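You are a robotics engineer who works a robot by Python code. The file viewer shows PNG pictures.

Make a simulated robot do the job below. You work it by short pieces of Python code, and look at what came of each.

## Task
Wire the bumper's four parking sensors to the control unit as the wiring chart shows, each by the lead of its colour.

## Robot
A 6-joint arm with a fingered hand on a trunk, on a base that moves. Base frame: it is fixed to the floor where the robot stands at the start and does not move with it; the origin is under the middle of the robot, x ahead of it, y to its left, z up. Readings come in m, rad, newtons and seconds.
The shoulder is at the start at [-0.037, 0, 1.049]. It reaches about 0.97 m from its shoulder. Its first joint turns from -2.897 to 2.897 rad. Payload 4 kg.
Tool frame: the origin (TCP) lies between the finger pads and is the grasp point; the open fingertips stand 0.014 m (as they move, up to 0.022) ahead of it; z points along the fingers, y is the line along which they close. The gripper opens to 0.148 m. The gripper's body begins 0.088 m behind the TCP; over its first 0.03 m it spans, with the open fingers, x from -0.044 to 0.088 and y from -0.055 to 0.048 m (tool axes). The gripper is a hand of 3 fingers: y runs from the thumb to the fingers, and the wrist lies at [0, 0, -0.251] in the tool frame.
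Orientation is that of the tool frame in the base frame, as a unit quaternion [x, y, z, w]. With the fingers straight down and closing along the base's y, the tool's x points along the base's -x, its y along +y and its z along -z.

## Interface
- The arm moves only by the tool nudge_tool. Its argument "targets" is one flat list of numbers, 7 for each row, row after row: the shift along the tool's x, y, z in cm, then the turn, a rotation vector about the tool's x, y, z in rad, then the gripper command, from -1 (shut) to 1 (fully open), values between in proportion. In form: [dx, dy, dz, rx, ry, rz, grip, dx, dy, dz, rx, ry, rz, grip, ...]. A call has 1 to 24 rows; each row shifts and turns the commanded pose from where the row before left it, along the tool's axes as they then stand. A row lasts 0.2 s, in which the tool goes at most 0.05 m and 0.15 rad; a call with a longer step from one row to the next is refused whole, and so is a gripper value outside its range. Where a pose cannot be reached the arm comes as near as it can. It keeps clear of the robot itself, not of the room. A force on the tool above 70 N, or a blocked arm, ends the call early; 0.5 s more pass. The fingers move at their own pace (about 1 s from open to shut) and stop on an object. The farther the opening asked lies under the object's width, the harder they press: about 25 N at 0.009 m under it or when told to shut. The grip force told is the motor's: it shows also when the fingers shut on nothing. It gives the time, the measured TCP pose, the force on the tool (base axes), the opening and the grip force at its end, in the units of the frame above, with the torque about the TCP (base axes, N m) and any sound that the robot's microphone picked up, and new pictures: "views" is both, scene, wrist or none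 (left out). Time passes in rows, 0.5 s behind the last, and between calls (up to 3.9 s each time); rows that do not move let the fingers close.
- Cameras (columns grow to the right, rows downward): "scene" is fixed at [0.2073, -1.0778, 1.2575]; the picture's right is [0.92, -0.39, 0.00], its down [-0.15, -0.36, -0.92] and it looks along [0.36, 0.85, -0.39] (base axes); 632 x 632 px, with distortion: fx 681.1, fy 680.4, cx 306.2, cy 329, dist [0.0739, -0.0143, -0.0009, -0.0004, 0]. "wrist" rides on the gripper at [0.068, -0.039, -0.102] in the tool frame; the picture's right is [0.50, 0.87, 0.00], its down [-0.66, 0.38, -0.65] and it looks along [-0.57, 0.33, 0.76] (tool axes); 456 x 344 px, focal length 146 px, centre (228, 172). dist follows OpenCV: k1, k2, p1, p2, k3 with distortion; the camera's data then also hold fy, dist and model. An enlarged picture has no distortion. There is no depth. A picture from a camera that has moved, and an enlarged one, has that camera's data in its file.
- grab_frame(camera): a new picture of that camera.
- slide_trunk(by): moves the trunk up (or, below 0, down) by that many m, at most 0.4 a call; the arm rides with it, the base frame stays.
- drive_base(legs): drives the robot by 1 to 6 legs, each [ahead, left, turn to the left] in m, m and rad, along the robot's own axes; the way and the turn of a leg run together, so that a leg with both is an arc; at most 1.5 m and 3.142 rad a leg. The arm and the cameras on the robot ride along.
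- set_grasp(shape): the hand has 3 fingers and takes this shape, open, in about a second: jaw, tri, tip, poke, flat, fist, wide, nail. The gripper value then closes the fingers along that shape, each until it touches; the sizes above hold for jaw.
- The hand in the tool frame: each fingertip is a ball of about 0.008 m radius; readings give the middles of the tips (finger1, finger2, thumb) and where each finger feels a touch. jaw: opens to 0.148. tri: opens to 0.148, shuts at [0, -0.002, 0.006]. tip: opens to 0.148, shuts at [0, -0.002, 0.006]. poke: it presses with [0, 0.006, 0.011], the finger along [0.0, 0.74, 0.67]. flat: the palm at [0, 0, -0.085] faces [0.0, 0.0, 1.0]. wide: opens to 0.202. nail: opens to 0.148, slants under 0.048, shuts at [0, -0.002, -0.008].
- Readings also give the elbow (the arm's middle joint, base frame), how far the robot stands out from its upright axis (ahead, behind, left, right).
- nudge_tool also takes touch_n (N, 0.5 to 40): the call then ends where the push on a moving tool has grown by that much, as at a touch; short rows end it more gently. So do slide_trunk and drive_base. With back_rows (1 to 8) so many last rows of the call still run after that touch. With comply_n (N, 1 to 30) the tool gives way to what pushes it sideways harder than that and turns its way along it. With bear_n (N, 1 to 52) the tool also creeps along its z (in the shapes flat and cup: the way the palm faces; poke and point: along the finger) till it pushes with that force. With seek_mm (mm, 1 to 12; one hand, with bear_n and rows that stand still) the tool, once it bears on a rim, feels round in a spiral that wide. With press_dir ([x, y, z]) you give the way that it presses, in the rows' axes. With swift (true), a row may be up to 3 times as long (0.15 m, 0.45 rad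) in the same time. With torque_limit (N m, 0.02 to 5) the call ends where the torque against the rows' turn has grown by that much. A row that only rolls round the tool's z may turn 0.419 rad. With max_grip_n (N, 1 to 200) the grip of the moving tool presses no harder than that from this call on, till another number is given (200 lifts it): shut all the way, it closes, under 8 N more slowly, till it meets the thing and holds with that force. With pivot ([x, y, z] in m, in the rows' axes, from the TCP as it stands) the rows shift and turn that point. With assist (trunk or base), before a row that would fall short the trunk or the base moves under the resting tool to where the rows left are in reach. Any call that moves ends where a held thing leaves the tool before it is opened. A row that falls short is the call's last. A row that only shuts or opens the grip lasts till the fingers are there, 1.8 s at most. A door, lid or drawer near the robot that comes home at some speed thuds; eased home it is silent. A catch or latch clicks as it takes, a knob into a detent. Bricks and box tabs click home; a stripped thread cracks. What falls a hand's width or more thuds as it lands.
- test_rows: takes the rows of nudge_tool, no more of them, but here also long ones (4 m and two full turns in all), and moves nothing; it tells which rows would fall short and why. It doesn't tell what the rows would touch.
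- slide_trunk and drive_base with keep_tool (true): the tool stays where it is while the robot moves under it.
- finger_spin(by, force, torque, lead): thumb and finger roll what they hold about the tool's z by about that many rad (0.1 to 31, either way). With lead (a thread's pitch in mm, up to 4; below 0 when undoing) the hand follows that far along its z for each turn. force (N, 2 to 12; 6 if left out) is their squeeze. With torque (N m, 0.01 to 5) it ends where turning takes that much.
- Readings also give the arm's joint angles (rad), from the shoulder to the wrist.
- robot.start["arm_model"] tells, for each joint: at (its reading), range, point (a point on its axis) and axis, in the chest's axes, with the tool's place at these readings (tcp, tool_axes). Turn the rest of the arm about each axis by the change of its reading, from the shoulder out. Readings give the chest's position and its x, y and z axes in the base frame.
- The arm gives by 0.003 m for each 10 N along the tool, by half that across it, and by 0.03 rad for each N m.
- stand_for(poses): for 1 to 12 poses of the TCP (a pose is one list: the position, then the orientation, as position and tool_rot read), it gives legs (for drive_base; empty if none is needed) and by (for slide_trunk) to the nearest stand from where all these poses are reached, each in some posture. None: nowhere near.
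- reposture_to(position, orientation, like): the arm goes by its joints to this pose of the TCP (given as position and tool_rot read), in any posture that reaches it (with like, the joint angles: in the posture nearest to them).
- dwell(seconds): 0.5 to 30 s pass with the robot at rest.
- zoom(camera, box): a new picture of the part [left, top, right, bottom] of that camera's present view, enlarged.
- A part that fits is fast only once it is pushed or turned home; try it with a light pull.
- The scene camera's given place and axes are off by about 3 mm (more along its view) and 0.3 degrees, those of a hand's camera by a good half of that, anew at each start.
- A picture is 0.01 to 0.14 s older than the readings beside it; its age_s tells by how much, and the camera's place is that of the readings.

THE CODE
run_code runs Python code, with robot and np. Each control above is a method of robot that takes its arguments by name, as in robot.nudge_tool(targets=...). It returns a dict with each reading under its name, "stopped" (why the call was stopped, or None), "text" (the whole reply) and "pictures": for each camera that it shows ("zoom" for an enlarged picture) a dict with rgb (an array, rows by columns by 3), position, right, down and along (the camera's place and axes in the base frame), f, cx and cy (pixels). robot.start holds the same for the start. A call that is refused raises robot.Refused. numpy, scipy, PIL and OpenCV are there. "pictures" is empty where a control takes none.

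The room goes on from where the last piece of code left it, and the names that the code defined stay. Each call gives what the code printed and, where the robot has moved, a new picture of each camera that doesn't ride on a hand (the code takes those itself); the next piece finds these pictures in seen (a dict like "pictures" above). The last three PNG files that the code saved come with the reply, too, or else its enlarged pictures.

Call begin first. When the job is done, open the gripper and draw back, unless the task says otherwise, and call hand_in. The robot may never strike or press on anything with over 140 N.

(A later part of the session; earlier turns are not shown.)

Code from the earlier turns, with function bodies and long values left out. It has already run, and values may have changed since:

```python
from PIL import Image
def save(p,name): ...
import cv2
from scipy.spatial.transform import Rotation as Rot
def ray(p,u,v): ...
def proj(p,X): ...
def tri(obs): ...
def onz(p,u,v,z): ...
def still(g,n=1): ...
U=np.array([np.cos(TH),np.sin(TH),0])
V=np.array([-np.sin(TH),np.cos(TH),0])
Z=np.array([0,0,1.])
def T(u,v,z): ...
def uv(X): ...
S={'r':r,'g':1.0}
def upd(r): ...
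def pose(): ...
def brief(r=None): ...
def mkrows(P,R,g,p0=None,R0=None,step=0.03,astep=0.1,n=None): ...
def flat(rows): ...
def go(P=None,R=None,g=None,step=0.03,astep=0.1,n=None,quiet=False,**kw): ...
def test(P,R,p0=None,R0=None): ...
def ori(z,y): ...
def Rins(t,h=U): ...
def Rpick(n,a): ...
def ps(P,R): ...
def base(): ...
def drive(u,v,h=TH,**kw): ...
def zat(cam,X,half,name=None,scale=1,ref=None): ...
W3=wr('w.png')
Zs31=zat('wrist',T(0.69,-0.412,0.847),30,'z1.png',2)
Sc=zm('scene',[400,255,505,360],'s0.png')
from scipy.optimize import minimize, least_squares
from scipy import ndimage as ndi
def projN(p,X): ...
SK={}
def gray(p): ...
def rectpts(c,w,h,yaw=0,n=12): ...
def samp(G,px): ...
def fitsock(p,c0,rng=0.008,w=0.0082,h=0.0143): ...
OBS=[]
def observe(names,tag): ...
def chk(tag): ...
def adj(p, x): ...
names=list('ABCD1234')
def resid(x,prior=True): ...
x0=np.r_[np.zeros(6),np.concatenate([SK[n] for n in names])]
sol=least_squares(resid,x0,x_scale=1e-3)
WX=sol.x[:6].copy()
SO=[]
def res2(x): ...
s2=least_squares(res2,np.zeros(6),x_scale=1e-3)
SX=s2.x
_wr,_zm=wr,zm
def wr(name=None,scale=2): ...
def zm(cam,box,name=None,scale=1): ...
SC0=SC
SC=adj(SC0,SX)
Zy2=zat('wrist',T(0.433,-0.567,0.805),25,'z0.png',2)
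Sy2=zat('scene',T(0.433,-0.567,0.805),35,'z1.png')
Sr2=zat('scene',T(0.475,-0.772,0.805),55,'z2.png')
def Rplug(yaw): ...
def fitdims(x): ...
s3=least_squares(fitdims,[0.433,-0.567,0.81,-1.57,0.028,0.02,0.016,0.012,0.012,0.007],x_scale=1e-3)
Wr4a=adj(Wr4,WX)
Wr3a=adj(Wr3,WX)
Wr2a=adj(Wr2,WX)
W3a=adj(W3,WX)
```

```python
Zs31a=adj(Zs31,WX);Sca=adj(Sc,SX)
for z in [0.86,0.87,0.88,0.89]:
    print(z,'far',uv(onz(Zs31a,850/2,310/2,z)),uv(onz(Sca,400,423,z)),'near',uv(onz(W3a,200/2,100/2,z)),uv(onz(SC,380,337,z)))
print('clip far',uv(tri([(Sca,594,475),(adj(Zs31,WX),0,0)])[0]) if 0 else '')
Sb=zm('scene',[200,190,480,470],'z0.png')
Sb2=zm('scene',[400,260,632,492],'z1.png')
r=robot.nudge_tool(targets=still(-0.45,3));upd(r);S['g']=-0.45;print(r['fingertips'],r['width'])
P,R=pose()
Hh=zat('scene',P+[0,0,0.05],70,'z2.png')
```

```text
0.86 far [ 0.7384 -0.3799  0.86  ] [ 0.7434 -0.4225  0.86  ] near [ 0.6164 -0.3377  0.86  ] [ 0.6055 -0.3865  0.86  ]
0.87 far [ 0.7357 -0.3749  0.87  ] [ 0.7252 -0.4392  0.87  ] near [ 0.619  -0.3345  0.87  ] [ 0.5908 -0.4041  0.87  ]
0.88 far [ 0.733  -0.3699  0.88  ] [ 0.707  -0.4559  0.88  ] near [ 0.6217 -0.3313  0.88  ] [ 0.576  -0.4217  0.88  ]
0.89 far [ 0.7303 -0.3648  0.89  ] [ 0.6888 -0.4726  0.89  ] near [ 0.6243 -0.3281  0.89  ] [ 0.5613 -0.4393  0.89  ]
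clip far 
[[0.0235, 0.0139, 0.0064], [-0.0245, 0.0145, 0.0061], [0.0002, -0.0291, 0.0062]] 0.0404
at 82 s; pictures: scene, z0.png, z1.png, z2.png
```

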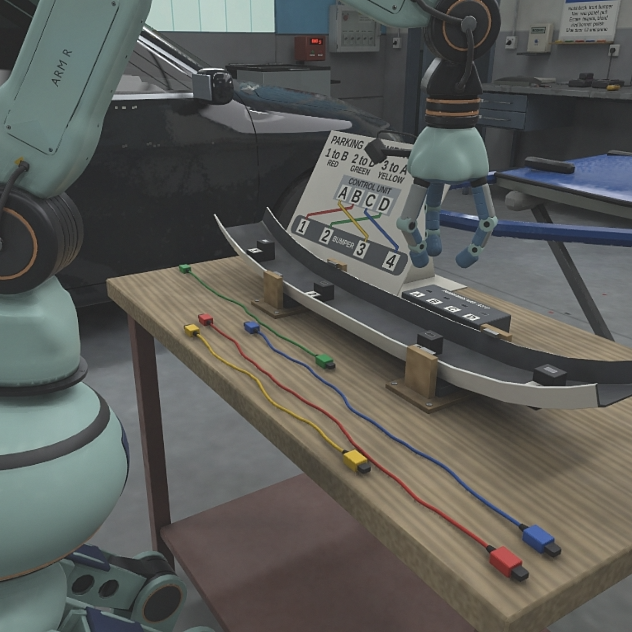

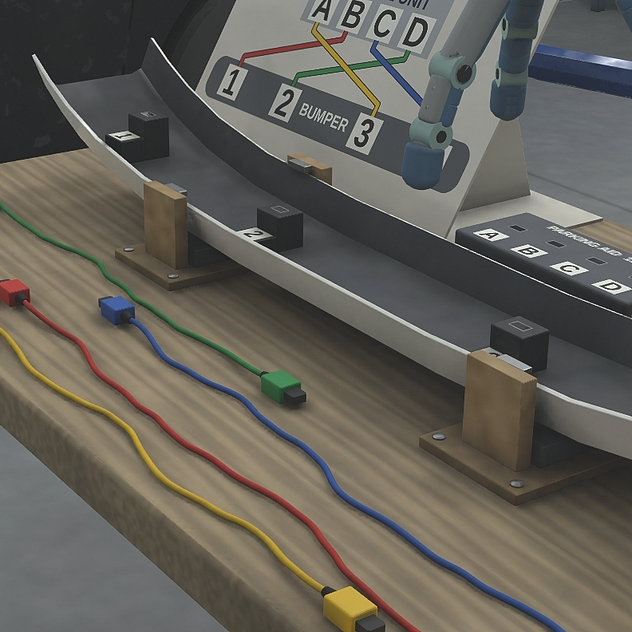

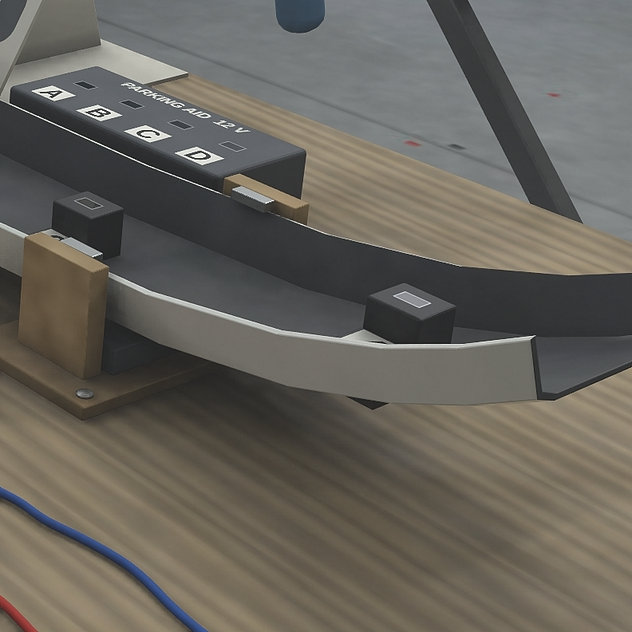

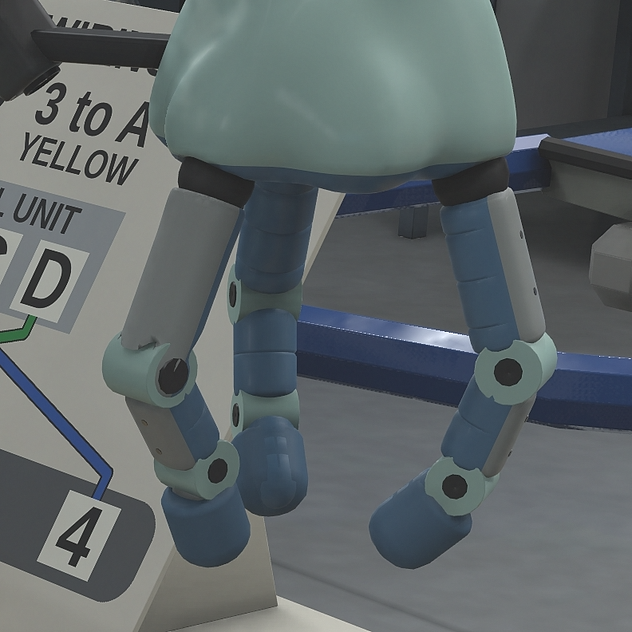

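```python
P,R=pose()
e=np.array([-0.866,0.5,0]);nn=np.array([-0.5,-0.866,0])
def onplane(p,u,v,X0,N):
    o,d=ray(p,u,v);return o+d*((X0-o)@N)/(d@N)
for nm,(a,b),off in [('j3',(454,487),0.008),('j2',(508,372),0.009),('tipc',(405,532),0),('tipbottom',(408,569),0),('tipin',(369,530),0),('distal outer',(470,530),0),('base',(472,180),0)]:
    X=onplane(Hh,a,b,P+R.apply(nn*off),R.apply(nn));l=R.inv().apply(X-P);print(nm,'r',round(l@e,4),'z',round(l[2],4))
# plug model
PL,PW,PH,NL,NW,NH=0.024,0.018,0.013,0.0105,0.012,0.0065
def boxpts(c,R,x,y,z0,z1): return np.array([c+R.apply([a*x/2,b*y/2,zz]) for zz in (z0,z1) for a,b in((-1,-1),(1,-1),(1,1),(-1,1))])
EDG=[(0,1),(1,2),(2,3),(3,0),(4,5),(5,6),(6,7),(7,4),(0,4),(1,5),(2,6),(3,7)]
def overlay(p,c,R,name,scale=None,extra=[]):
    scale=scale or (2 if p['rgb'].shape[0]<400 else 1)
    im=cv2.resize(np.ascontiguousarray(p['rgb']),None,fx=scale,fy=scale,interpolation=cv2.INTER_CUBIC)
    if c is not None:
      for B,col in ((boxpts(c,R,PW,PH,-PL/2,PL/2),(255,255,255)),(boxpts(c,R,NW,NH,PL/2,PL/2+NL),(255,0,255))):
        q=projN(p,B)*scale-0.5
        for i,j in EDG: cv2.line(im,tuple(np.round(q[i]*16).astype(int)),tuple(np.round(q[j]*16).astype(int)),col,1,cv2.LINE_AA,4)
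    for X in extra:
        q=proj(p,X)*scale-0.5;cv2.drawMarker(im,tuple(np.round(q).astype(int)),(0,255,255),cv2.MARKER_CROSS,12,1)
    Image.fromarray(im).save(name)
def cmask(p,col):
    hsv=cv2.cvtColor(np.ascontiguousarray(p['rgb']),cv2.COLOR_RGB2HSV).astype(float);h,s,v=hsv[...,0]*2,hsv[...,1]/255,hsv[...,2]
    if col=='red': m=((h<15)|(h>340))&(s>0.45)
    if col=='yellow': m=(h>38)&(h<62)&(s>0.55)
    if col=='green': m=(h>105)&(h<152)&(s>0.38)
    if col=='blue': m=(h>216)&(h<240)&(s>0.48)
    return m&(v>25)
def hullmask(p,B,ss=2):
    q=projN(p,B)-0.5;h=cv2.convexHull(np.round(q*256).astype(np.int32))
    m=np.zeros(p['rgb'].shape[:2],np.uint8);cv2.fillConvexPoly(m,h,255,cv2.LINE_AA,8);return m/255.
ZT=0.8023
def darkmask(p):
    hsv=cv2.cvtColor(np.ascontiguousarray(p['rgb']),cv2.COLOR_RGB2HSV).astype(float);rgb=p['rgb'].astype(float)
    return (hsv[...,2]<95)&(hsv[...,1]<70)&(rgb[...,0]-rgb[...,2]<5)
def fitflat(pics,col,u,v,yaw,freez=False):
    D=[(p,cmask(p,col).astype(float),darkmask(p).astype(float)) for p in pics]
    def mk(x): return T(u+x[0]/1000,v+x[1]/1000,ZT+PH/2+(x[3]/1000 if freez else 0)),Rplug(yaw+np.radians(x[2])*3)
    def cost(x):
        c,R=mk(x);t=0
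        for p,m,dk in D:
            b=hullmask(p,boxpts(c,R,PW-0.0006,PH-0.0006,-PL/2+0.0003,PL/2-0.0003));n=hullmask(p,boxpts(c,R,NW-0.0005,NH-0.0005,PL/2,PL/2+NL))
            nb=n*(1-m)
            t+=((b*(1-n)*(1-2*m)).sum()-(b*n*np.maximum(m,dk)).sum()+((n*(1-b))*(1-2*dk)).sum())/ (p['f']/np.linalg.norm(c-p['position'])*0.02)**2
        return t
    x=np.zeros(4)
    for s in (4,1.5,0.5):
        x=minimize(cost,x,method='Nelder-Mead',options={'initial_simplex':np.vstack([x,x+np.eye(4)*s]),'xatol':0.03,'fatol':1e-4}).x
    c,R=mk(x);return c,R,cost(x)
c,Rp,cs=fitflat([Sr2],'blue',0.499,-0.765,-np.pi/2);print(uv(c),uv(Rp.apply([0,0,1])),cs)
overlay(Sr2,c,Rp,'z0.png')
for a in (45,55,60): print(a,test(c+[0,0,0.01],Rpick(-V,a)))
```

```text
j3 r 0.0428 z -0.0108
j2 r 0.0537 z -0.0433
tipc r 0.0292 z 0.0058
tipbottom r 0.031 z 0.0159
tipin r 0.0194 z 0.0066
distal outer r 0.0465 z 0.0027
base r 0.0374 z -0.0895
[ 0.5026 -0.7625  0.8088] [-0.1461 -0.9893  0.    ] -1.395070701128539
45 every row is in reach
fingertips at the last pose, as now bent (base frame): [[0.604, -0.661, 0.806], [0.652, -0.653, 0.806], [0.633, -0.687, 0.837]]
55 every row is in reach
fingertips at the last pose, as now bent (base frame): [[0.605, -0.664, 0.806], [0.652, -0.655, 0.805], [0.633, -0.684, 0.841]]
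60 every row is in reach
fingertips at the last pose, as now bent (base frame): [[0.605, -0.665, 0.805], [0.652, -0.657, 0.805], [0.632, -0.682, 0.843]]
at 82 s; pictures: scene, z0.png
```

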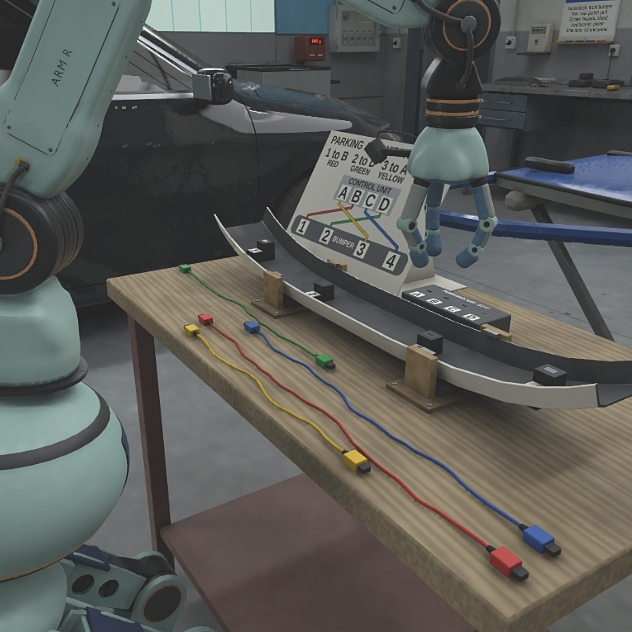

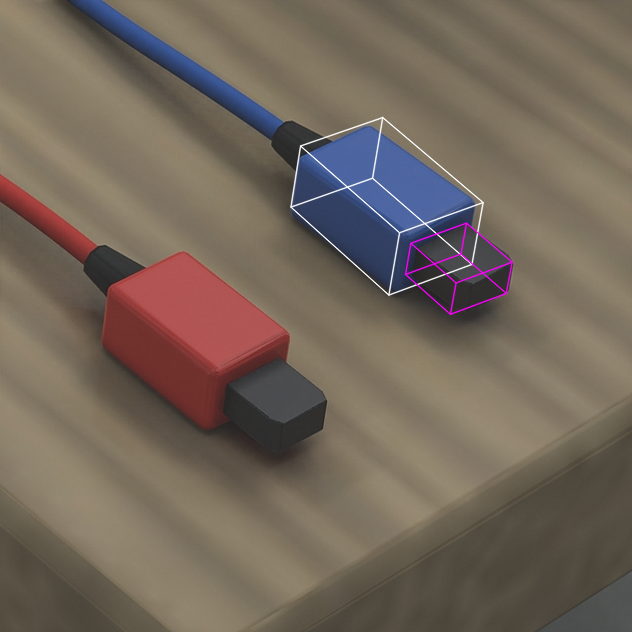

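```python
def rbox(c,R,x,y,z0,z1,r):
    return np.vstack([boxpts(c,R,x,y-2*r,z0+r,z1-r),boxpts(c,R,x-2*r,y,z0+r,z1-r),boxpts(c,R,x-2*r,y-2*r,z0,z1)])
def bodypts(c,R): return rbox(c,R,PW,PH,-PL/2,PL/2,0.0008)
def nosepts(c,R): return np.vstack([boxpts(c,R,NW,NH,PL/2,PL/2+NL-0.002),boxpts(c,R,NW-0.002,NH-0.0015,PL/2,PL/2+NL)])
c0=T(0.5026,-0.7625,0.8088)
go(c0+[0,0,0.16],Rpick(-V,30),g=-0.55,quiet=True)
go(c0+0.02*V+[0,0,0.075],Rpick(-V,52))
Wb=wr('w.png')
Zb=zat('wrist',c0,35,'z0.png',2)
Sb=zat('scene',c0,52)
ims=[]
for p in (Zb,Sb):
    m=np.zeros(p['rgb'].shape,np.uint8);m[cmask(p,'blue')]=(0,0,255);m[darkmask(p)]=(255,0,255);ims.append(cv2.resize(m,(456,344)))
Image.fromarray(np.hstack(ims)).save('m.png')
```

```text
t 86.9 uvz [ 0.5035 -0.744   0.8845] F [0.0, 0.4, -0.1] mean None T [0.01, 0.01, -0.03] w 0.0321 gf 0.0 stop None q [0.693, 0.49, 0.0, 2.032, -1.806, 0.578, -0.565]
   err mm [ 1.1789 -1.3457  0.7   ] deg 0.47
at 87 s; pictures: scene, w.png, z0.png, m.png
```

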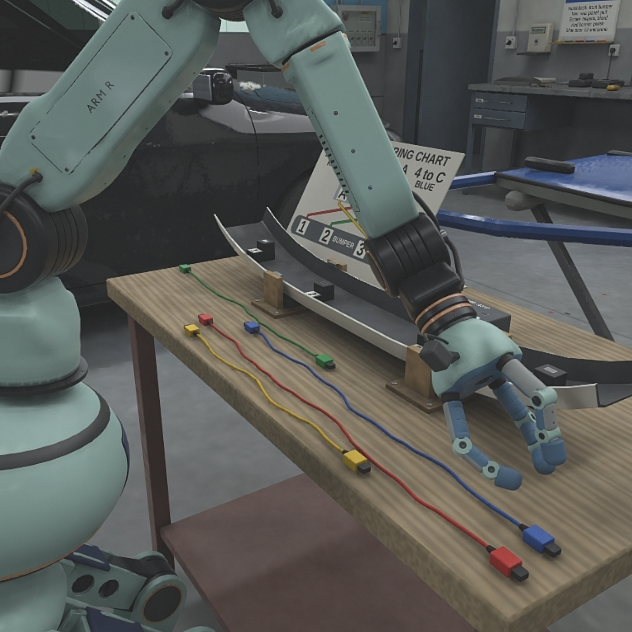

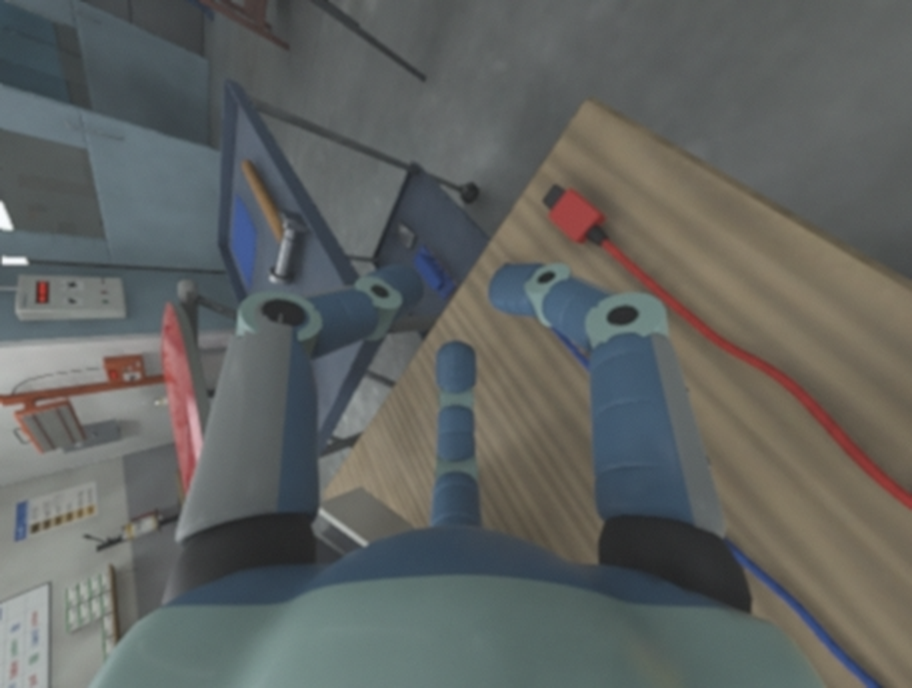

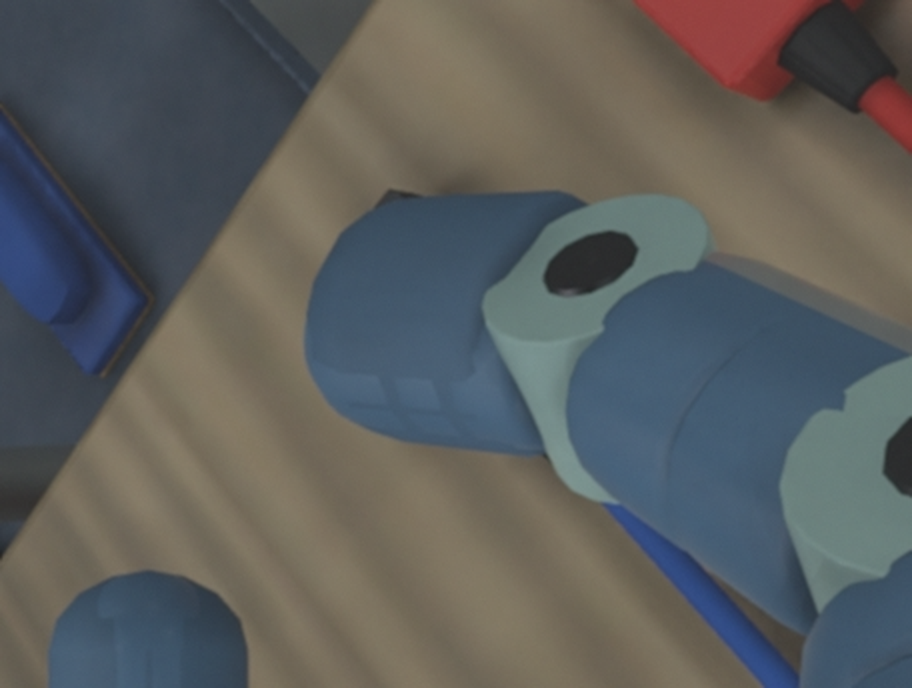

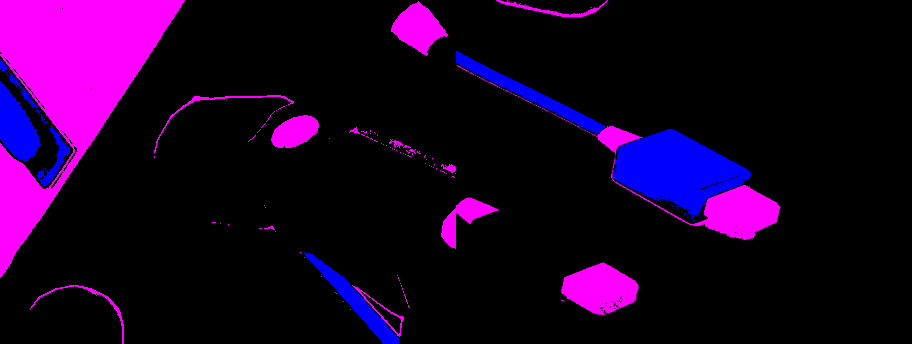

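```python
def relpts(c,R):
    a=np.linspace(0,2*np.pi,12,endpoint=False)
    return np.vstack([c+R.apply(np.c_[rr*np.cos(a),rr*np.sin(a),np.full(12,zz)]) for rr,zz in((0.0042,-PL/2),(0.003,-PL/2-0.009))])
def fmask(p):
    hsv=cv2.cvtColor(np.ascontiguousarray(p['rgb']),cv2.COLOR_RGB2HSV).astype(float);h,s,v=hsv[...,0]*2,hsv[...,1]/255,hsv[...,2]
    return ((h>196)&(h<217)&(s>0.25))|((h>140)&(h<180)&(s>0.12)&(s<0.36))
def prep(p,col): 
    m=cmask(p,col);f=fmask(p)&~m;dk=darkmask(p)&~m&~f
    return p,m.astype(float),dk.astype(float),(~(m|dk|f)).astype(float)
def pcost(D,c,R):
    t=0
    for p,m,dk,bg in D:
        b=hullmask(p,bodypts(c,R));n=np.maximum(hullmask(p,nosepts(c,R)),hullmask(p,relpts(c,R)))
        t+=(-(b*m).sum()-(n*dk).sum()+(np.maximum(b,n)*bg).sum()+0.5*(b*(1-n)*dk).sum()+0.5*(n*(1-b)*m).sum())/(p['f']/((c-p['position'])@p['along'])*0.02)**2
    return t
def nm(cost,n,scales=(4,1.5,0.5)):
    x=np.zeros(n)
    for s in scales:
        x=minimize(cost,x,method='Nelder-Mead',options={'initial_simplex':np.vstack([x,x+np.eye(n)*s]),'xatol':0.05,'fatol':2e-4,'maxfev':150*n}).x
    return x
def fitflat(pics,col,u,v,yaw,freez=False):
    D=[prep(p,col) for p in pics]
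    def mk(x): return T(u+x[0]/1000,v+x[1]/1000,ZT+PH/2+(x[3]/1000 if freez else 0)),Rplug(yaw+np.radians(x[2])*3)
    x=nm(lambda x:pcost(D,*mk(x)),4 if freez else 3)
    c,R=mk(x);n=uv(R.apply([0,0,1]));print(col,uv(c),'yaw',np.degrees(np.arctan2(n[1],n[0])).round(1),'cost',round(pcost(D,c,R),3));return c,R
def hover(c,R,d=0.07,**kw): return go(c-R.apply(np.array([-0.45,0.1,0.88])*d),R,**kw)
hover(c0,Rpick(-V,40),0.085,g=-0.3,quiet=True)
Zb=zat('wrist',c0,30);Sb=zat('scene',c0,52)
cb,Rb=fitflat([Zb,Sb],'blue',0.5026,-0.7625,-np.pi/2,True)
cy,Ry=fitflat([Zy2,Sy2],'yellow',0.431,-0.5612,-np.pi/2,True)
overlay(Zb,cb,Rb,'z0.png');overlay(Sb,cb,Rb,'z1.png');overlay(Sy2,cy,Ry,'z2.png')
```

```text
blue [ 0.5014 -0.7628  0.8083] yaw -92.7 cost -2.022
yellow [ 0.431  -0.5613  0.8089] yaw -90.4 cost -3.354
at 88 s; pictures: scene, z0.png, z1.png, z2.png
```

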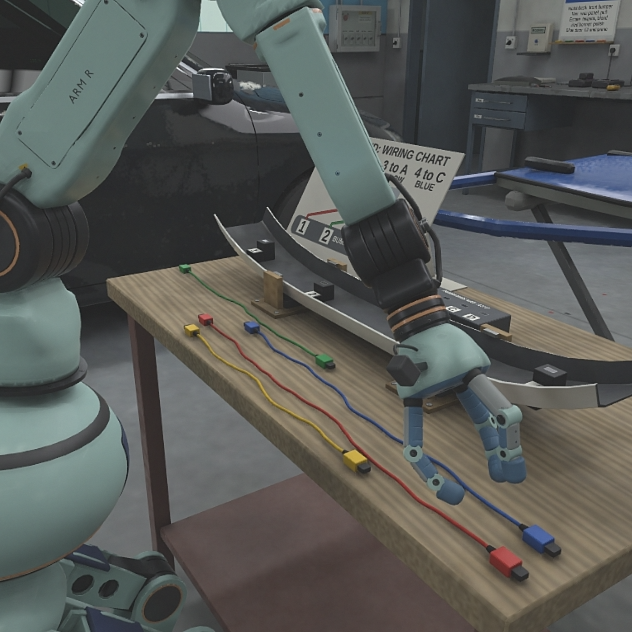

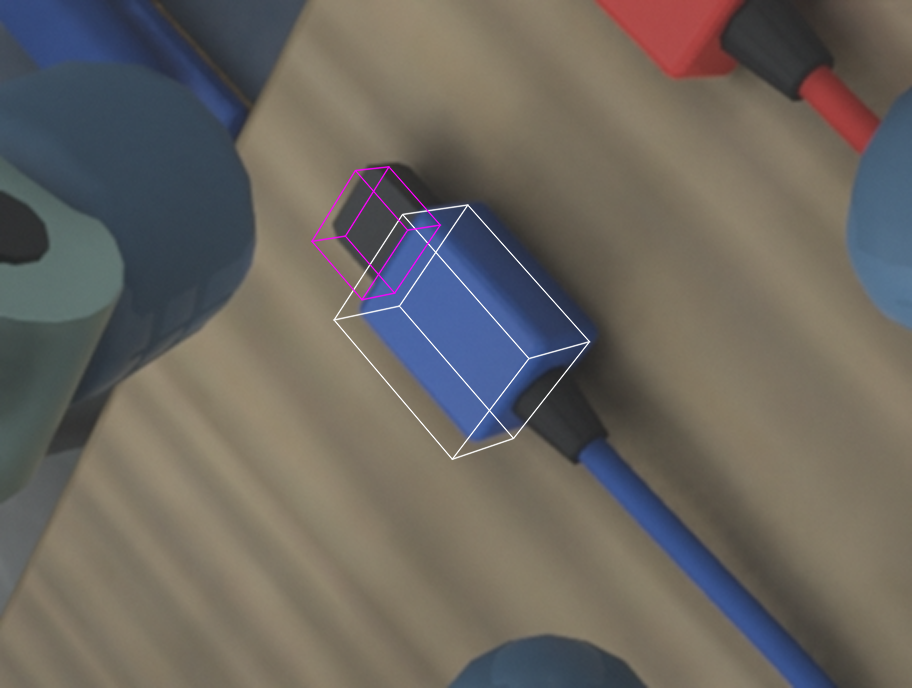

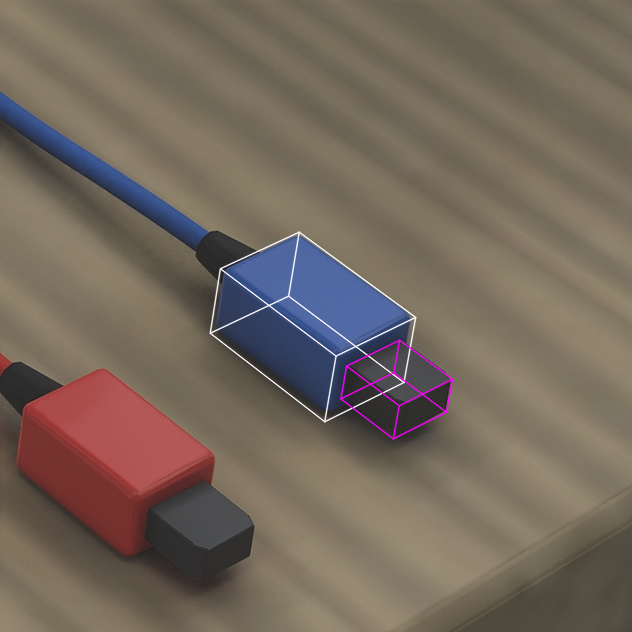

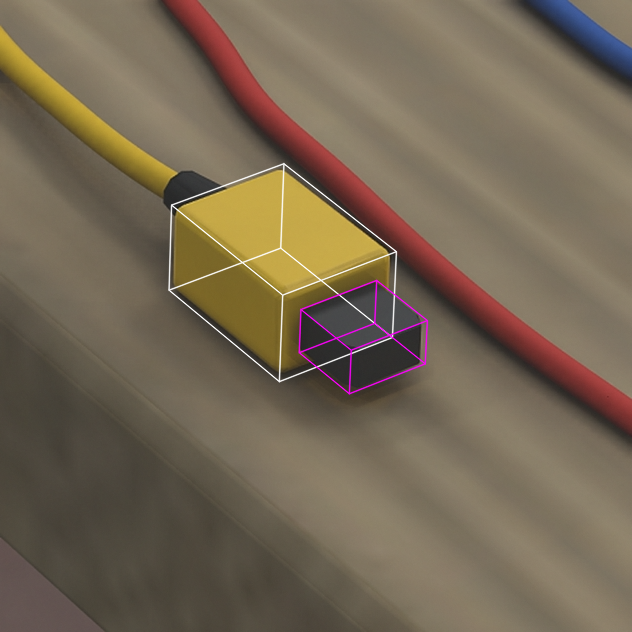

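```python
def fitd(O,x0):
    def f(x):
        c=T(*x[:3]);n=Rplug(x[3]).as_matrix()[:,2];L,Wd,H,nl,nw,nh=x[4:];w=np.cross(Z,n);out=[]
        for p,k,(a,b,cc),px,py in O:
            if k=='B':X=c+a*(L/2-.0003)*n+b*(Wd/2-.0003)*w+cc*(H/2-.0003)*Z
            else: X=c+(L/2+a*nl)*n+b*(nw/2-0.001*a)*w+cc*(nh/2-0.0003*a)*Z
            out+=list(proj(p,X)-[px,py])
        return out
    s=least_squares(f,x0,x_scale=1e-3);print(s.x,np.degrees(s.x[3]),np.abs(s.fun).max())
O=[(Sr2,'B',(-1,-1,1),299,159),(Sr2,'B',(-1,1,1),369,125),(Sr2,'B',(1,1,1),475,202),(Sr2,'B',(1,-1,1),403,238),(Sr2,'B',(-1,-1,-1),292,214),(Sr2,'B',(1,-1,-1),396,295),
(Sr2,'N',(0,-1,1),416,249),(Sr2,'N',(0,1,1),467,225),(Sr2,'N',(1,1,1),513,261),(Sr2,'N',(1,-1,1),473,283),(Sr2,'N',(1,-1,-1),470,310),(Sr2,'N',(1,1,-1),509,290)]
O+=[(Zb,'B',k,a/2,b/2) for k,a,b in [((1,1,1),361,307),((-1,1,1),474,444),((-1,-1,1),541,353),((1,-1,1),421,213),((1,-1,-1),483,203),((-1,-1,-1),599,336)]]
fitd(O,[0.5,-0.762,0.808,-1.57,0.024,0.018,0.013,0.011,0.012,0.0065])
for n,c_,p,px,tag in OBS:
    if tag in('p0','r2','r3','r4','q0'):
        p=adj(p,WX);c=onz(p,*px,SK[n][2]);G=ndi.gaussian_filter(gray(p),0.6)
        def sc(x):
            cc=c+x[0]/1000*U+x[1]/1000*V;w=0.008+x[2]/1000;h=0.0138+x[3]/1000;y=np.radians(x[4])*5
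            return -(samp(G,projN(p,rectpts(cc,w,h,y))).mean())
        x=nm(sc,5,(0.2,0.1));print(n,tag,(8+x[2]).round(2),(13.8+x[3]).round(2),(x[4]*5).round(1))
```

```text
[ 0.5012 -0.7625  0.8083 -1.5882  0.0238  0.0179  0.012   0.0109  0.0119  0.0062] -90.99443145006614 9.642811634035354
C p0 7.86 13.76 -0.4
D p0 7.89 13.81 -0.7
3 p0 7.86 13.8 -0.5
4 p0 7.88 13.85 -0.6
C q0 7.6 13.63 0.3
D q0 7.84 13.75 0.2
3 q0 7.88 13.81 -0.1
4 q0 7.84 13.85 -0.6
1 r2 7.97 13.92 -0.3
2 r2 8.01 13.98 -0.7
2 r3 8.0 14.06 -0.4
A r4 7.89 13.86 -0.3
B r4 7.76 13.74 -0.1
C r4 7.94 13.85 -0.5
D r4 8.09 14.07 -1.2
3 r4 7.91 13.93 -0.3
at 88 s; pictures: none, as the robot has not moved
```

```python
PH=0.012;NL=0.011;NH=0.0062;ZT=0.8025
def gfor(r): return 2*(2*(r-0.008))/0.148-1
def pickpose(c,Rp,a=55,back=0.006,h=0.008,r=0.0196):
    n=Rp.apply([0,0,1]);n[2]=0;n/=np.linalg.norm(n);R=Rpick(n,a)
    pin=c-back*n;pin=np.array([pin[0],pin[1],ZT+h])
    return pin-R.apply([0,r/2,0.006]),R
cb,Rb=fitflat([Zb],'blue',0.5026,-0.7625,-np.pi/2)
Pp,Rp_=pickpose(cb,Rplug(np.radians(-90.5)))
go(Pp+[0,0,0.03]+0.02*V,Rp_,g=gfor(0.023),quiet=True)
go(Pp+[0,0,0.016],Rp_,step=0.01)
print(S['r']['fingertips'])
Zb=zat('wrist',cb,45);Sb=zat('scene',cb,52)
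cb2,Rb2=fitflat([Zb],'blue',*uv(cb)[:2],-np.pi/2)
def tips():
    P,R=pose();return [P+R.apply(t) for t in S['r']['fingertips']]
overlay(Zb,cb2,Rb2,'z0.png',extra=tips());overlay(Sb,cb2,Rb2,'z1.png',extra=tips())
```

```text
blue [ 0.4981 -0.7612  0.8085] yaw -91.9 cost -1.045
t 89.9 uvz [ 0.4968 -0.7567  0.8382] F [0.8, 1.0, 0.1] mean None T [0.0, -0.02, 0.01] w 0.0291 gf 0.0 stop None q [0.693, 0.627, 0.0, 2.018, -2.007, 0.672, -0.333]
   err mm [-1.2075 -1.0637  0.2309] deg 0.22
[[0.0206, 0.0112, 0.006], [-0.0201, 0.0114, 0.0063], [0.0006, -0.0217, 0.0056]]
blue [ 0.4972 -0.7598  0.8085] yaw -91.6 cost -0.951
at 90 s; pictures: scene, z0.png, z1.png
```

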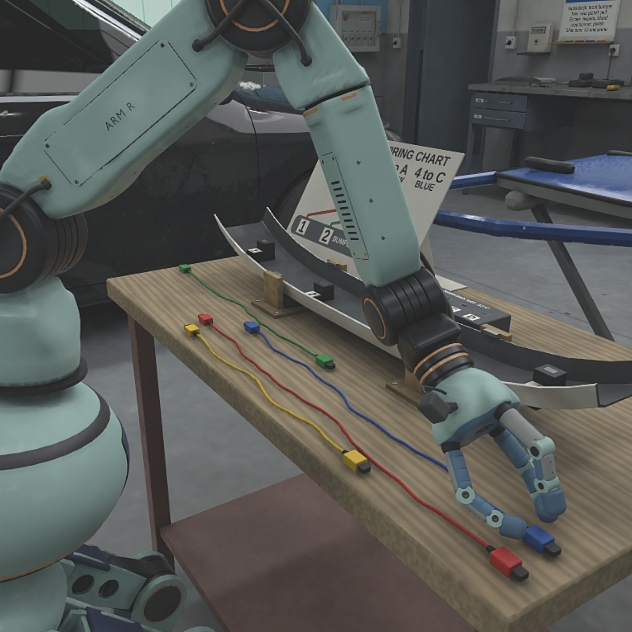

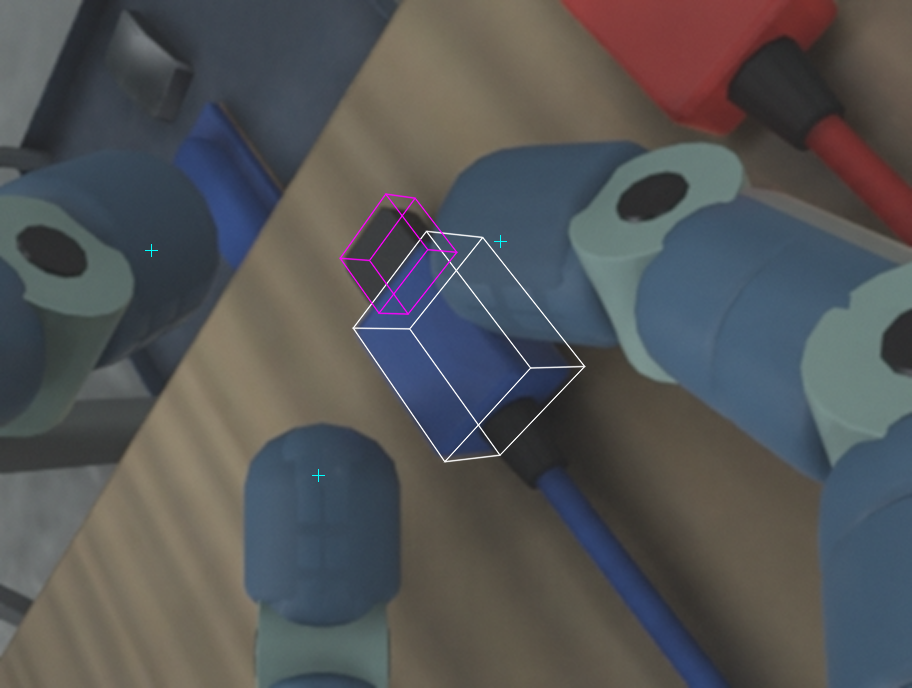

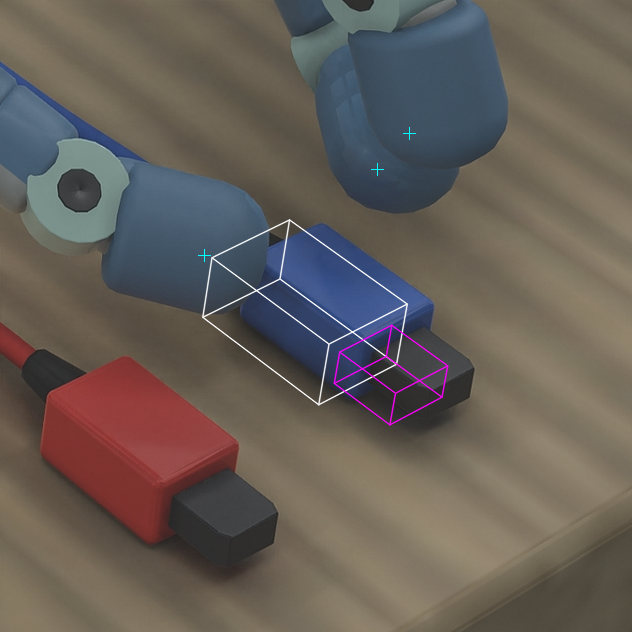

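```python
Pp,Rp_=pickpose(T(0.4985,-0.761,0.808),Rplug(np.radians(-91)))
go(Pp+[0,0,0.012],Rp_,quiet=True)
r=go(Pp+[0,0,-0.006],Rp_,step=0.001,touch_n=2.5)
print(S['r']['fingertips'],[uv(t) for t in tips()])
Zb=zat('wrist',cb,45);Sb=zat('scene',cb,52)
cb2,Rb2=fitflat([Zb],'blue',*uv(cb)[:2],-np.pi/2)
overlay(Zb,cb2,Rb2,'z0.png',extra=tips());overlay(Sb,None,Rb2,'z1.png',extra=tips())
```

```text
t 94.7 uvz [ 0.498  -0.7563  0.8209] F [-0.3, -0.1, 2.6] mean None T [0.03, 0.0, 0.0] w 0.0286 gf 0.0 stop stopped in row 18: the force on the tool changed by as much as was asked; the commanded pose now lies on the row's line, as far along as the tool got q [0.682, 0.672, 0.0, 1.998, -2.005, 0.691, -0.302]
   > touch: [[0.0233, 0.0181, 0.0112], [-0.0227, 0.0178, 0.0114], -]
   > stopped in row 18: the force on the tool changed by as much as was asked; the commanded pose now lies on the row's line, as far along as the tool got
   err mm [-0.4916 -0.7406  4.9309] deg 0.29
[[0.0206, 0.0112, 0.006], [-0.0201, 0.0114, 0.0063], [0.001, -0.0229, 0.0061]] [array([ 0.4774, -0.7544,  0.8083]), array([ 0.5181, -0.7554,  0.808 ]), array([ 0.4966, -0.7744,  0.8362])]
blue [ 0.4987 -0.7592  0.8085] yaw -91.2 cost -0.658
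at 95 s; pictures: scene, z0.png, z1.png
```

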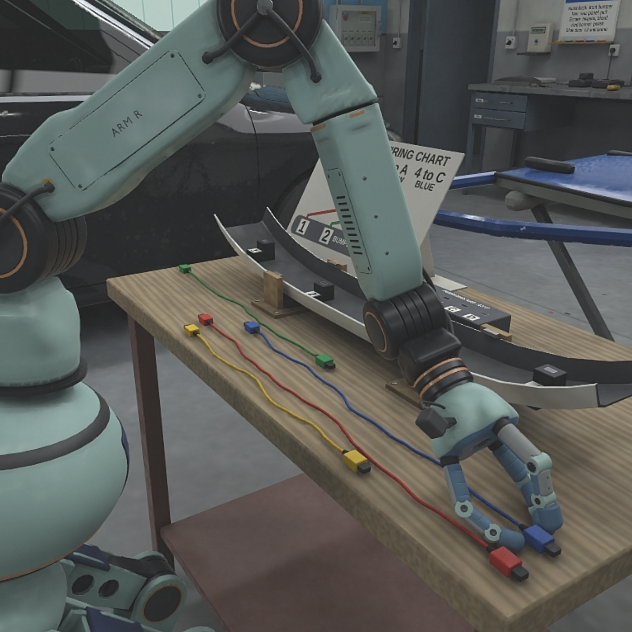

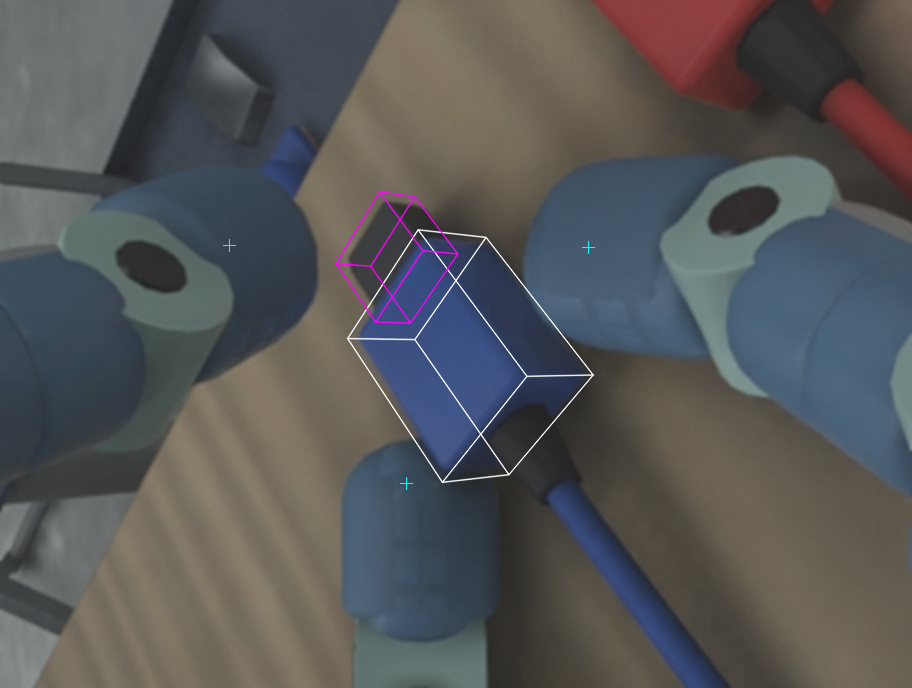

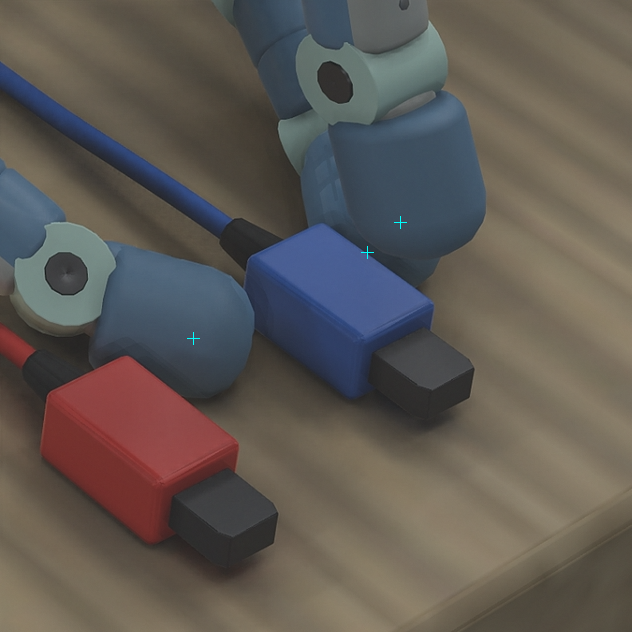

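```python
ZT=0.7997
cb2,Rb2=fitflat([Zb],'blue',*uv(cb)[:2],-np.pi/2)
Pp,Rp_=pickpose(cb2,Rplug(np.radians(-91)),back=0.005,h=0.009,r=0.021)
print(uv(Pp),uv(pose()[0]))
go(Pp+[0,0,0.002],Rp_,quiet=True)
r=go(Pp+[0,0,-0.005],Rp_,step=0.001,touch_n=3,quiet=True)
S['g']=-1;r=upd(robot.nudge_tool(targets=still(-1,3)));brief();print(r['fingertips'],[uv(t) for t in tips()])
Zb=zat('wrist',cb,45);Sb=zat('scene',cb,52)
overlay(Zb,None,Rb2,'z0.png',extra=tips());overlay(Sb,None,Rb2,'z1.png',extra=tips())
```

```text
blue [ 0.5004 -0.7608  0.8057] yaw -91.6 cost -0.753
[ 0.5004 -0.7569  0.8207] [ 0.498  -0.7563  0.8209]
t 96.9 uvz [ 0.5008 -0.7558  0.8207] F [0.2, -0.3, 3.7] mean None T [0.01, 0.02, 0.02] w 0.0289 gf 0.1 stop stopped in row 6: the force on the tool changed by as much as was asked; the commanded pose now lies on the row's line, as far along as the tool got q [0.681, 0.674, 0.0, 1.997, -2.016, 0.689, -0.3]
   > touch: [[0.0231, 0.0181, 0.0111], [-0.0228, 0.0178, 0.0113], -]
   > stopped in row 6: the force on the tool changed by as much as was asked; the commanded pose now lies on the row's line, as far along as the tool got
   err mm [0.1853 1.1352 4.9574] deg 0.19
t 98.8 uvz [ 0.501  -0.7563  0.819 ] F [-0.5, 0.2, -0.1] mean [0.09, 0.03, 0.55] T [0.02, 0.03, -0.04] w 0.0099 gf 24.5 stop None q [0.681, 0.675, 0.0, 1.997, -2.016, 0.689, -0.298]
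   > touch: [[0.0086, 0.0054, 0.0046], [-0.0088, 0.0059, 0.0034], [-0.0004, 0.0028, 0.0049]]
[[0.0133, 0.0059, 0.0054], [-0.014, 0.0064, 0.0041], [0.0002, -0.0016, 0.0023]] [array([ 0.4877, -0.7571,  0.811 ]), array([ 0.5151, -0.7562,  0.8114]), array([ 0.5008, -0.7591,  0.819 ])]
at 99 s; pictures: scene, z0.png, z1.png
```

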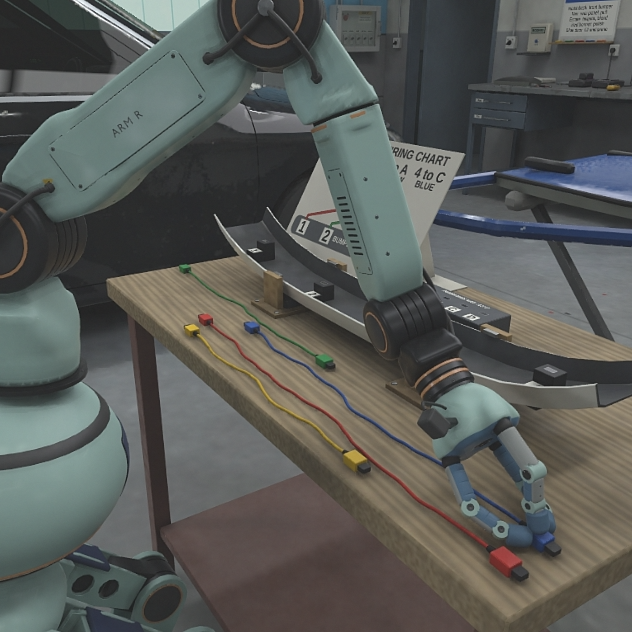

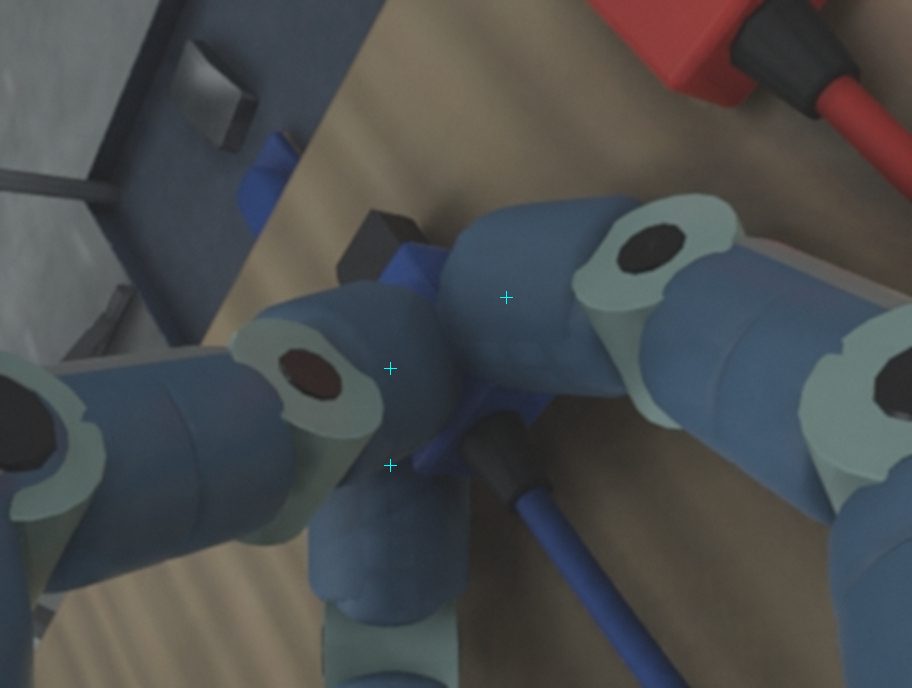

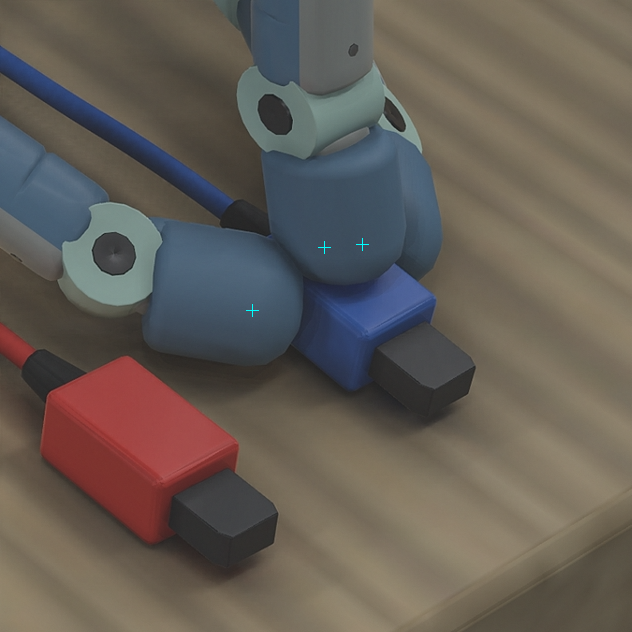

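```python
P,R=pose()
go(P+[0,0,0.04],R,step=0.005);print(S['r']['fingertips'])
def plug_in_hand_guess(a=55):
    P,R=pose();a=np.radians(a)
    n=np.array([0,-np.cos(a),np.sin(a)]);Rl=ori(n,[0,np.sin(a),np.cos(a)])
    cl=np.array([0,0.006,0.005])+0.005*n+0.004*Rl.apply([0,1,0])
    return cl,Rl
def fit6(pics,col,c,R,scales=(2,1,0.4)):
    D=[prep(p,col) for p in pics]
    def mk(x): return c+x[:3]/1000,R*Rot.from_rotvec(np.radians(x[3:])*3)
    x=nm(lambda x:pcost(D,*mk(x)),6,scales);c2,R2=mk(x);print('cost',round(pcost(D,c2,R2),3));return c2,R2
def tolocal(c,Rq):
    P,R=pose();return R.inv().apply(c-P),R.inv()*Rq
def toworld(cl,Rl):
    P,R=pose();return P+R.apply(cl),R*Rl
def descr(cl,Rl):
    n=Rl.apply([0,0,1]);x=Rl.apply([1,0,0]);print('local c',cl,'nose',n,'angle from z',np.degrees(np.arctan2(-n[1],n[2])).round(1),'x',x,'tip',cl+n*(PL/2+NL))
cl,Rl=plug_in_hand_guess();c,Rq=toworld(cl,Rl)
Zb=zat('wrist',c,35);Sb=zat('scene',c,52)
overlay(Zb,c,Rq,'z0.png',extra=tips());overlay(Sb,c,Rq,'z1.png',extra=tips())
```

```text
t 101.0 uvz [ 0.5    -0.7564  0.86  ] F [0.6, -0.3, 0.4] mean None T [-0.02, 0.02, -0.02] w 0.01 gf 24.9 stop None q [0.693, 0.579, 0.0, 2.018, -1.948, 0.654, -0.401]
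   > touch: [[0.0094, 0.0057, 0.0049], [-0.009, 0.0059, 0.0038], [0.0007, 0.0024, 0.005]]
   err mm [-1.  -0.3  1. ] deg 0.11
[[0.0128, 0.0057, 0.0055], [-0.014, 0.0064, 0.0041], [0.0004, -0.0011, 0.002]]
at 101 s; pictures: scene, z0.png, z1.png
```

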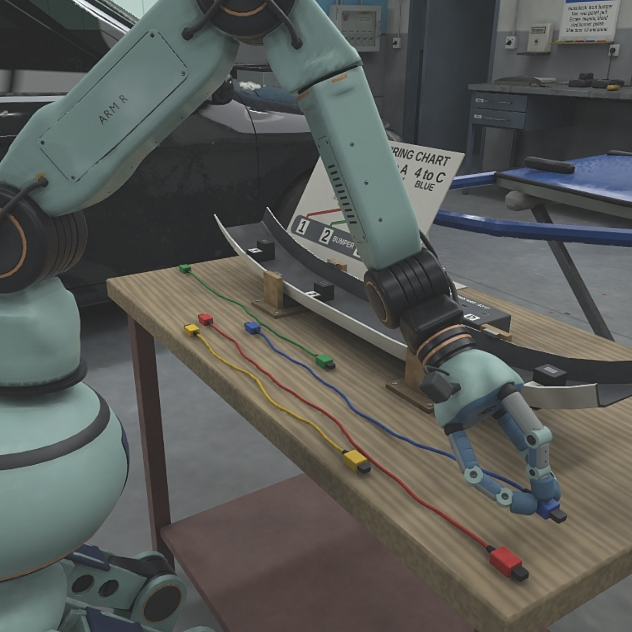

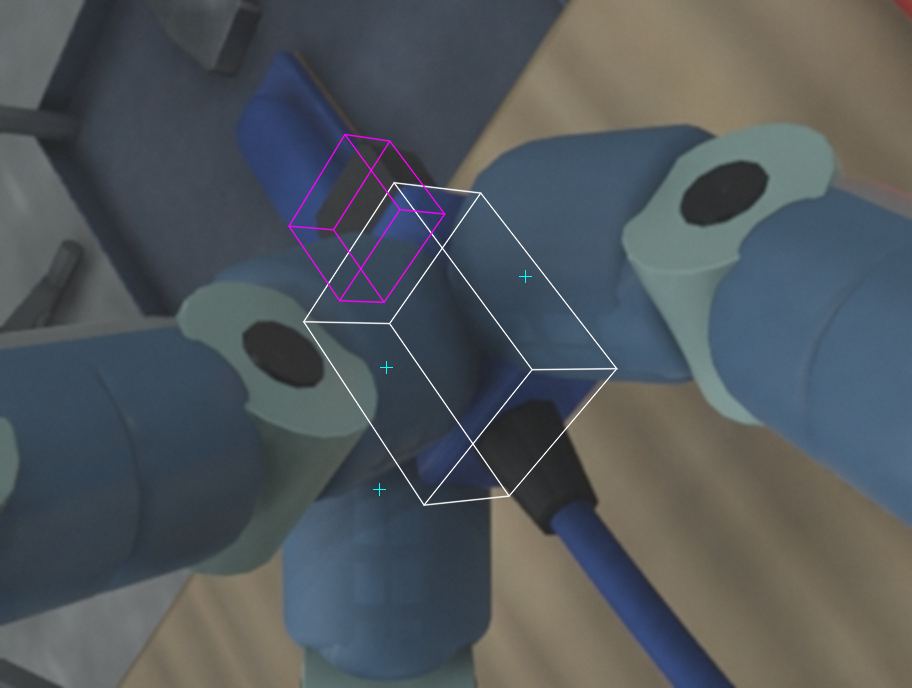

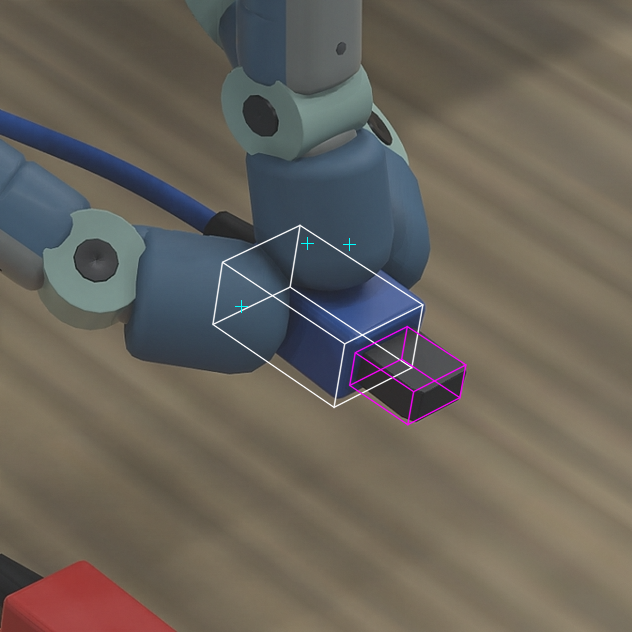

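```python
go(T(0.52,-0.72,0.95),Rpick(-V,40),step=0.02,quiet=True)
go(T(0.58,-0.66,0.98),Rot.from_rotvec([0,0,0.8])*Rins(5),step=0.02,astep=0.08)
print(test(SK['4']+[0,0,0.07],Rins(34)))
go(SK['4']+[0,0,0.07],Rins(34),step=0.02,astep=0.08);print(S['r']['fingertips'])
c,Rq=toworld(cl,Rl)
wr('w.png')
Zb=zat('wrist',c,45);Sb=zat('scene',c-[0,0,0.02],52)
overlay(Zb,c,Rq,'z0.png',extra=tips());overlay(Sb,c,Rq,'z1.png',extra=tips()+[SK['4']])
```

```text
t 105.8 uvz [ 0.5777 -0.6606  0.9811] F [0.9, 0.3, 0.1] mean None T [-0.03, 0.0, 0.02] w 0.0093 gf 24.5 stop None q [0.845, 0.482, 0.0, 1.379, 0.244, 1.176, -1.745]
   > touch: [[0.0093, 0.0061, 0.0036], [-0.0085, 0.0058, 0.0042], [0.0003, 0.003, 0.005]]
   err mm [-2.1539 -1.0406  1.1   ] deg 0.16
every row is in reach
fingertips at the last pose, as now bent (base frame): [[0.782, -0.48, 0.956], [0.787, -0.506, 0.956], [0.778, -0.493, 0.953]]
t 108.8 uvz [ 0.6768 -0.6226  0.9552] F [-1.0, 0.3, 0.5] mean None T [-0.02, -0.02, -0.02] w 0.0086 gf 24.9 stop None q [0.794, 0.415, 0.0, 1.698, 0.942, 0.668, -1.459]
   > touch: [[0.0089, 0.005, 0.0044], [-0.0094, 0.0054, 0.004], [0.0004, 0.0032, 0.0046]]
   err mm [-0.9111 -0.2545 -1.6923] deg 0.47
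[[0.0133, 0.0048, 0.004], [-0.0145, 0.0052, 0.0049], [-0.0002, -0.001, 0.0037]]
at 109 s; pictures: scene, w.png, z0.png, z1.png
```

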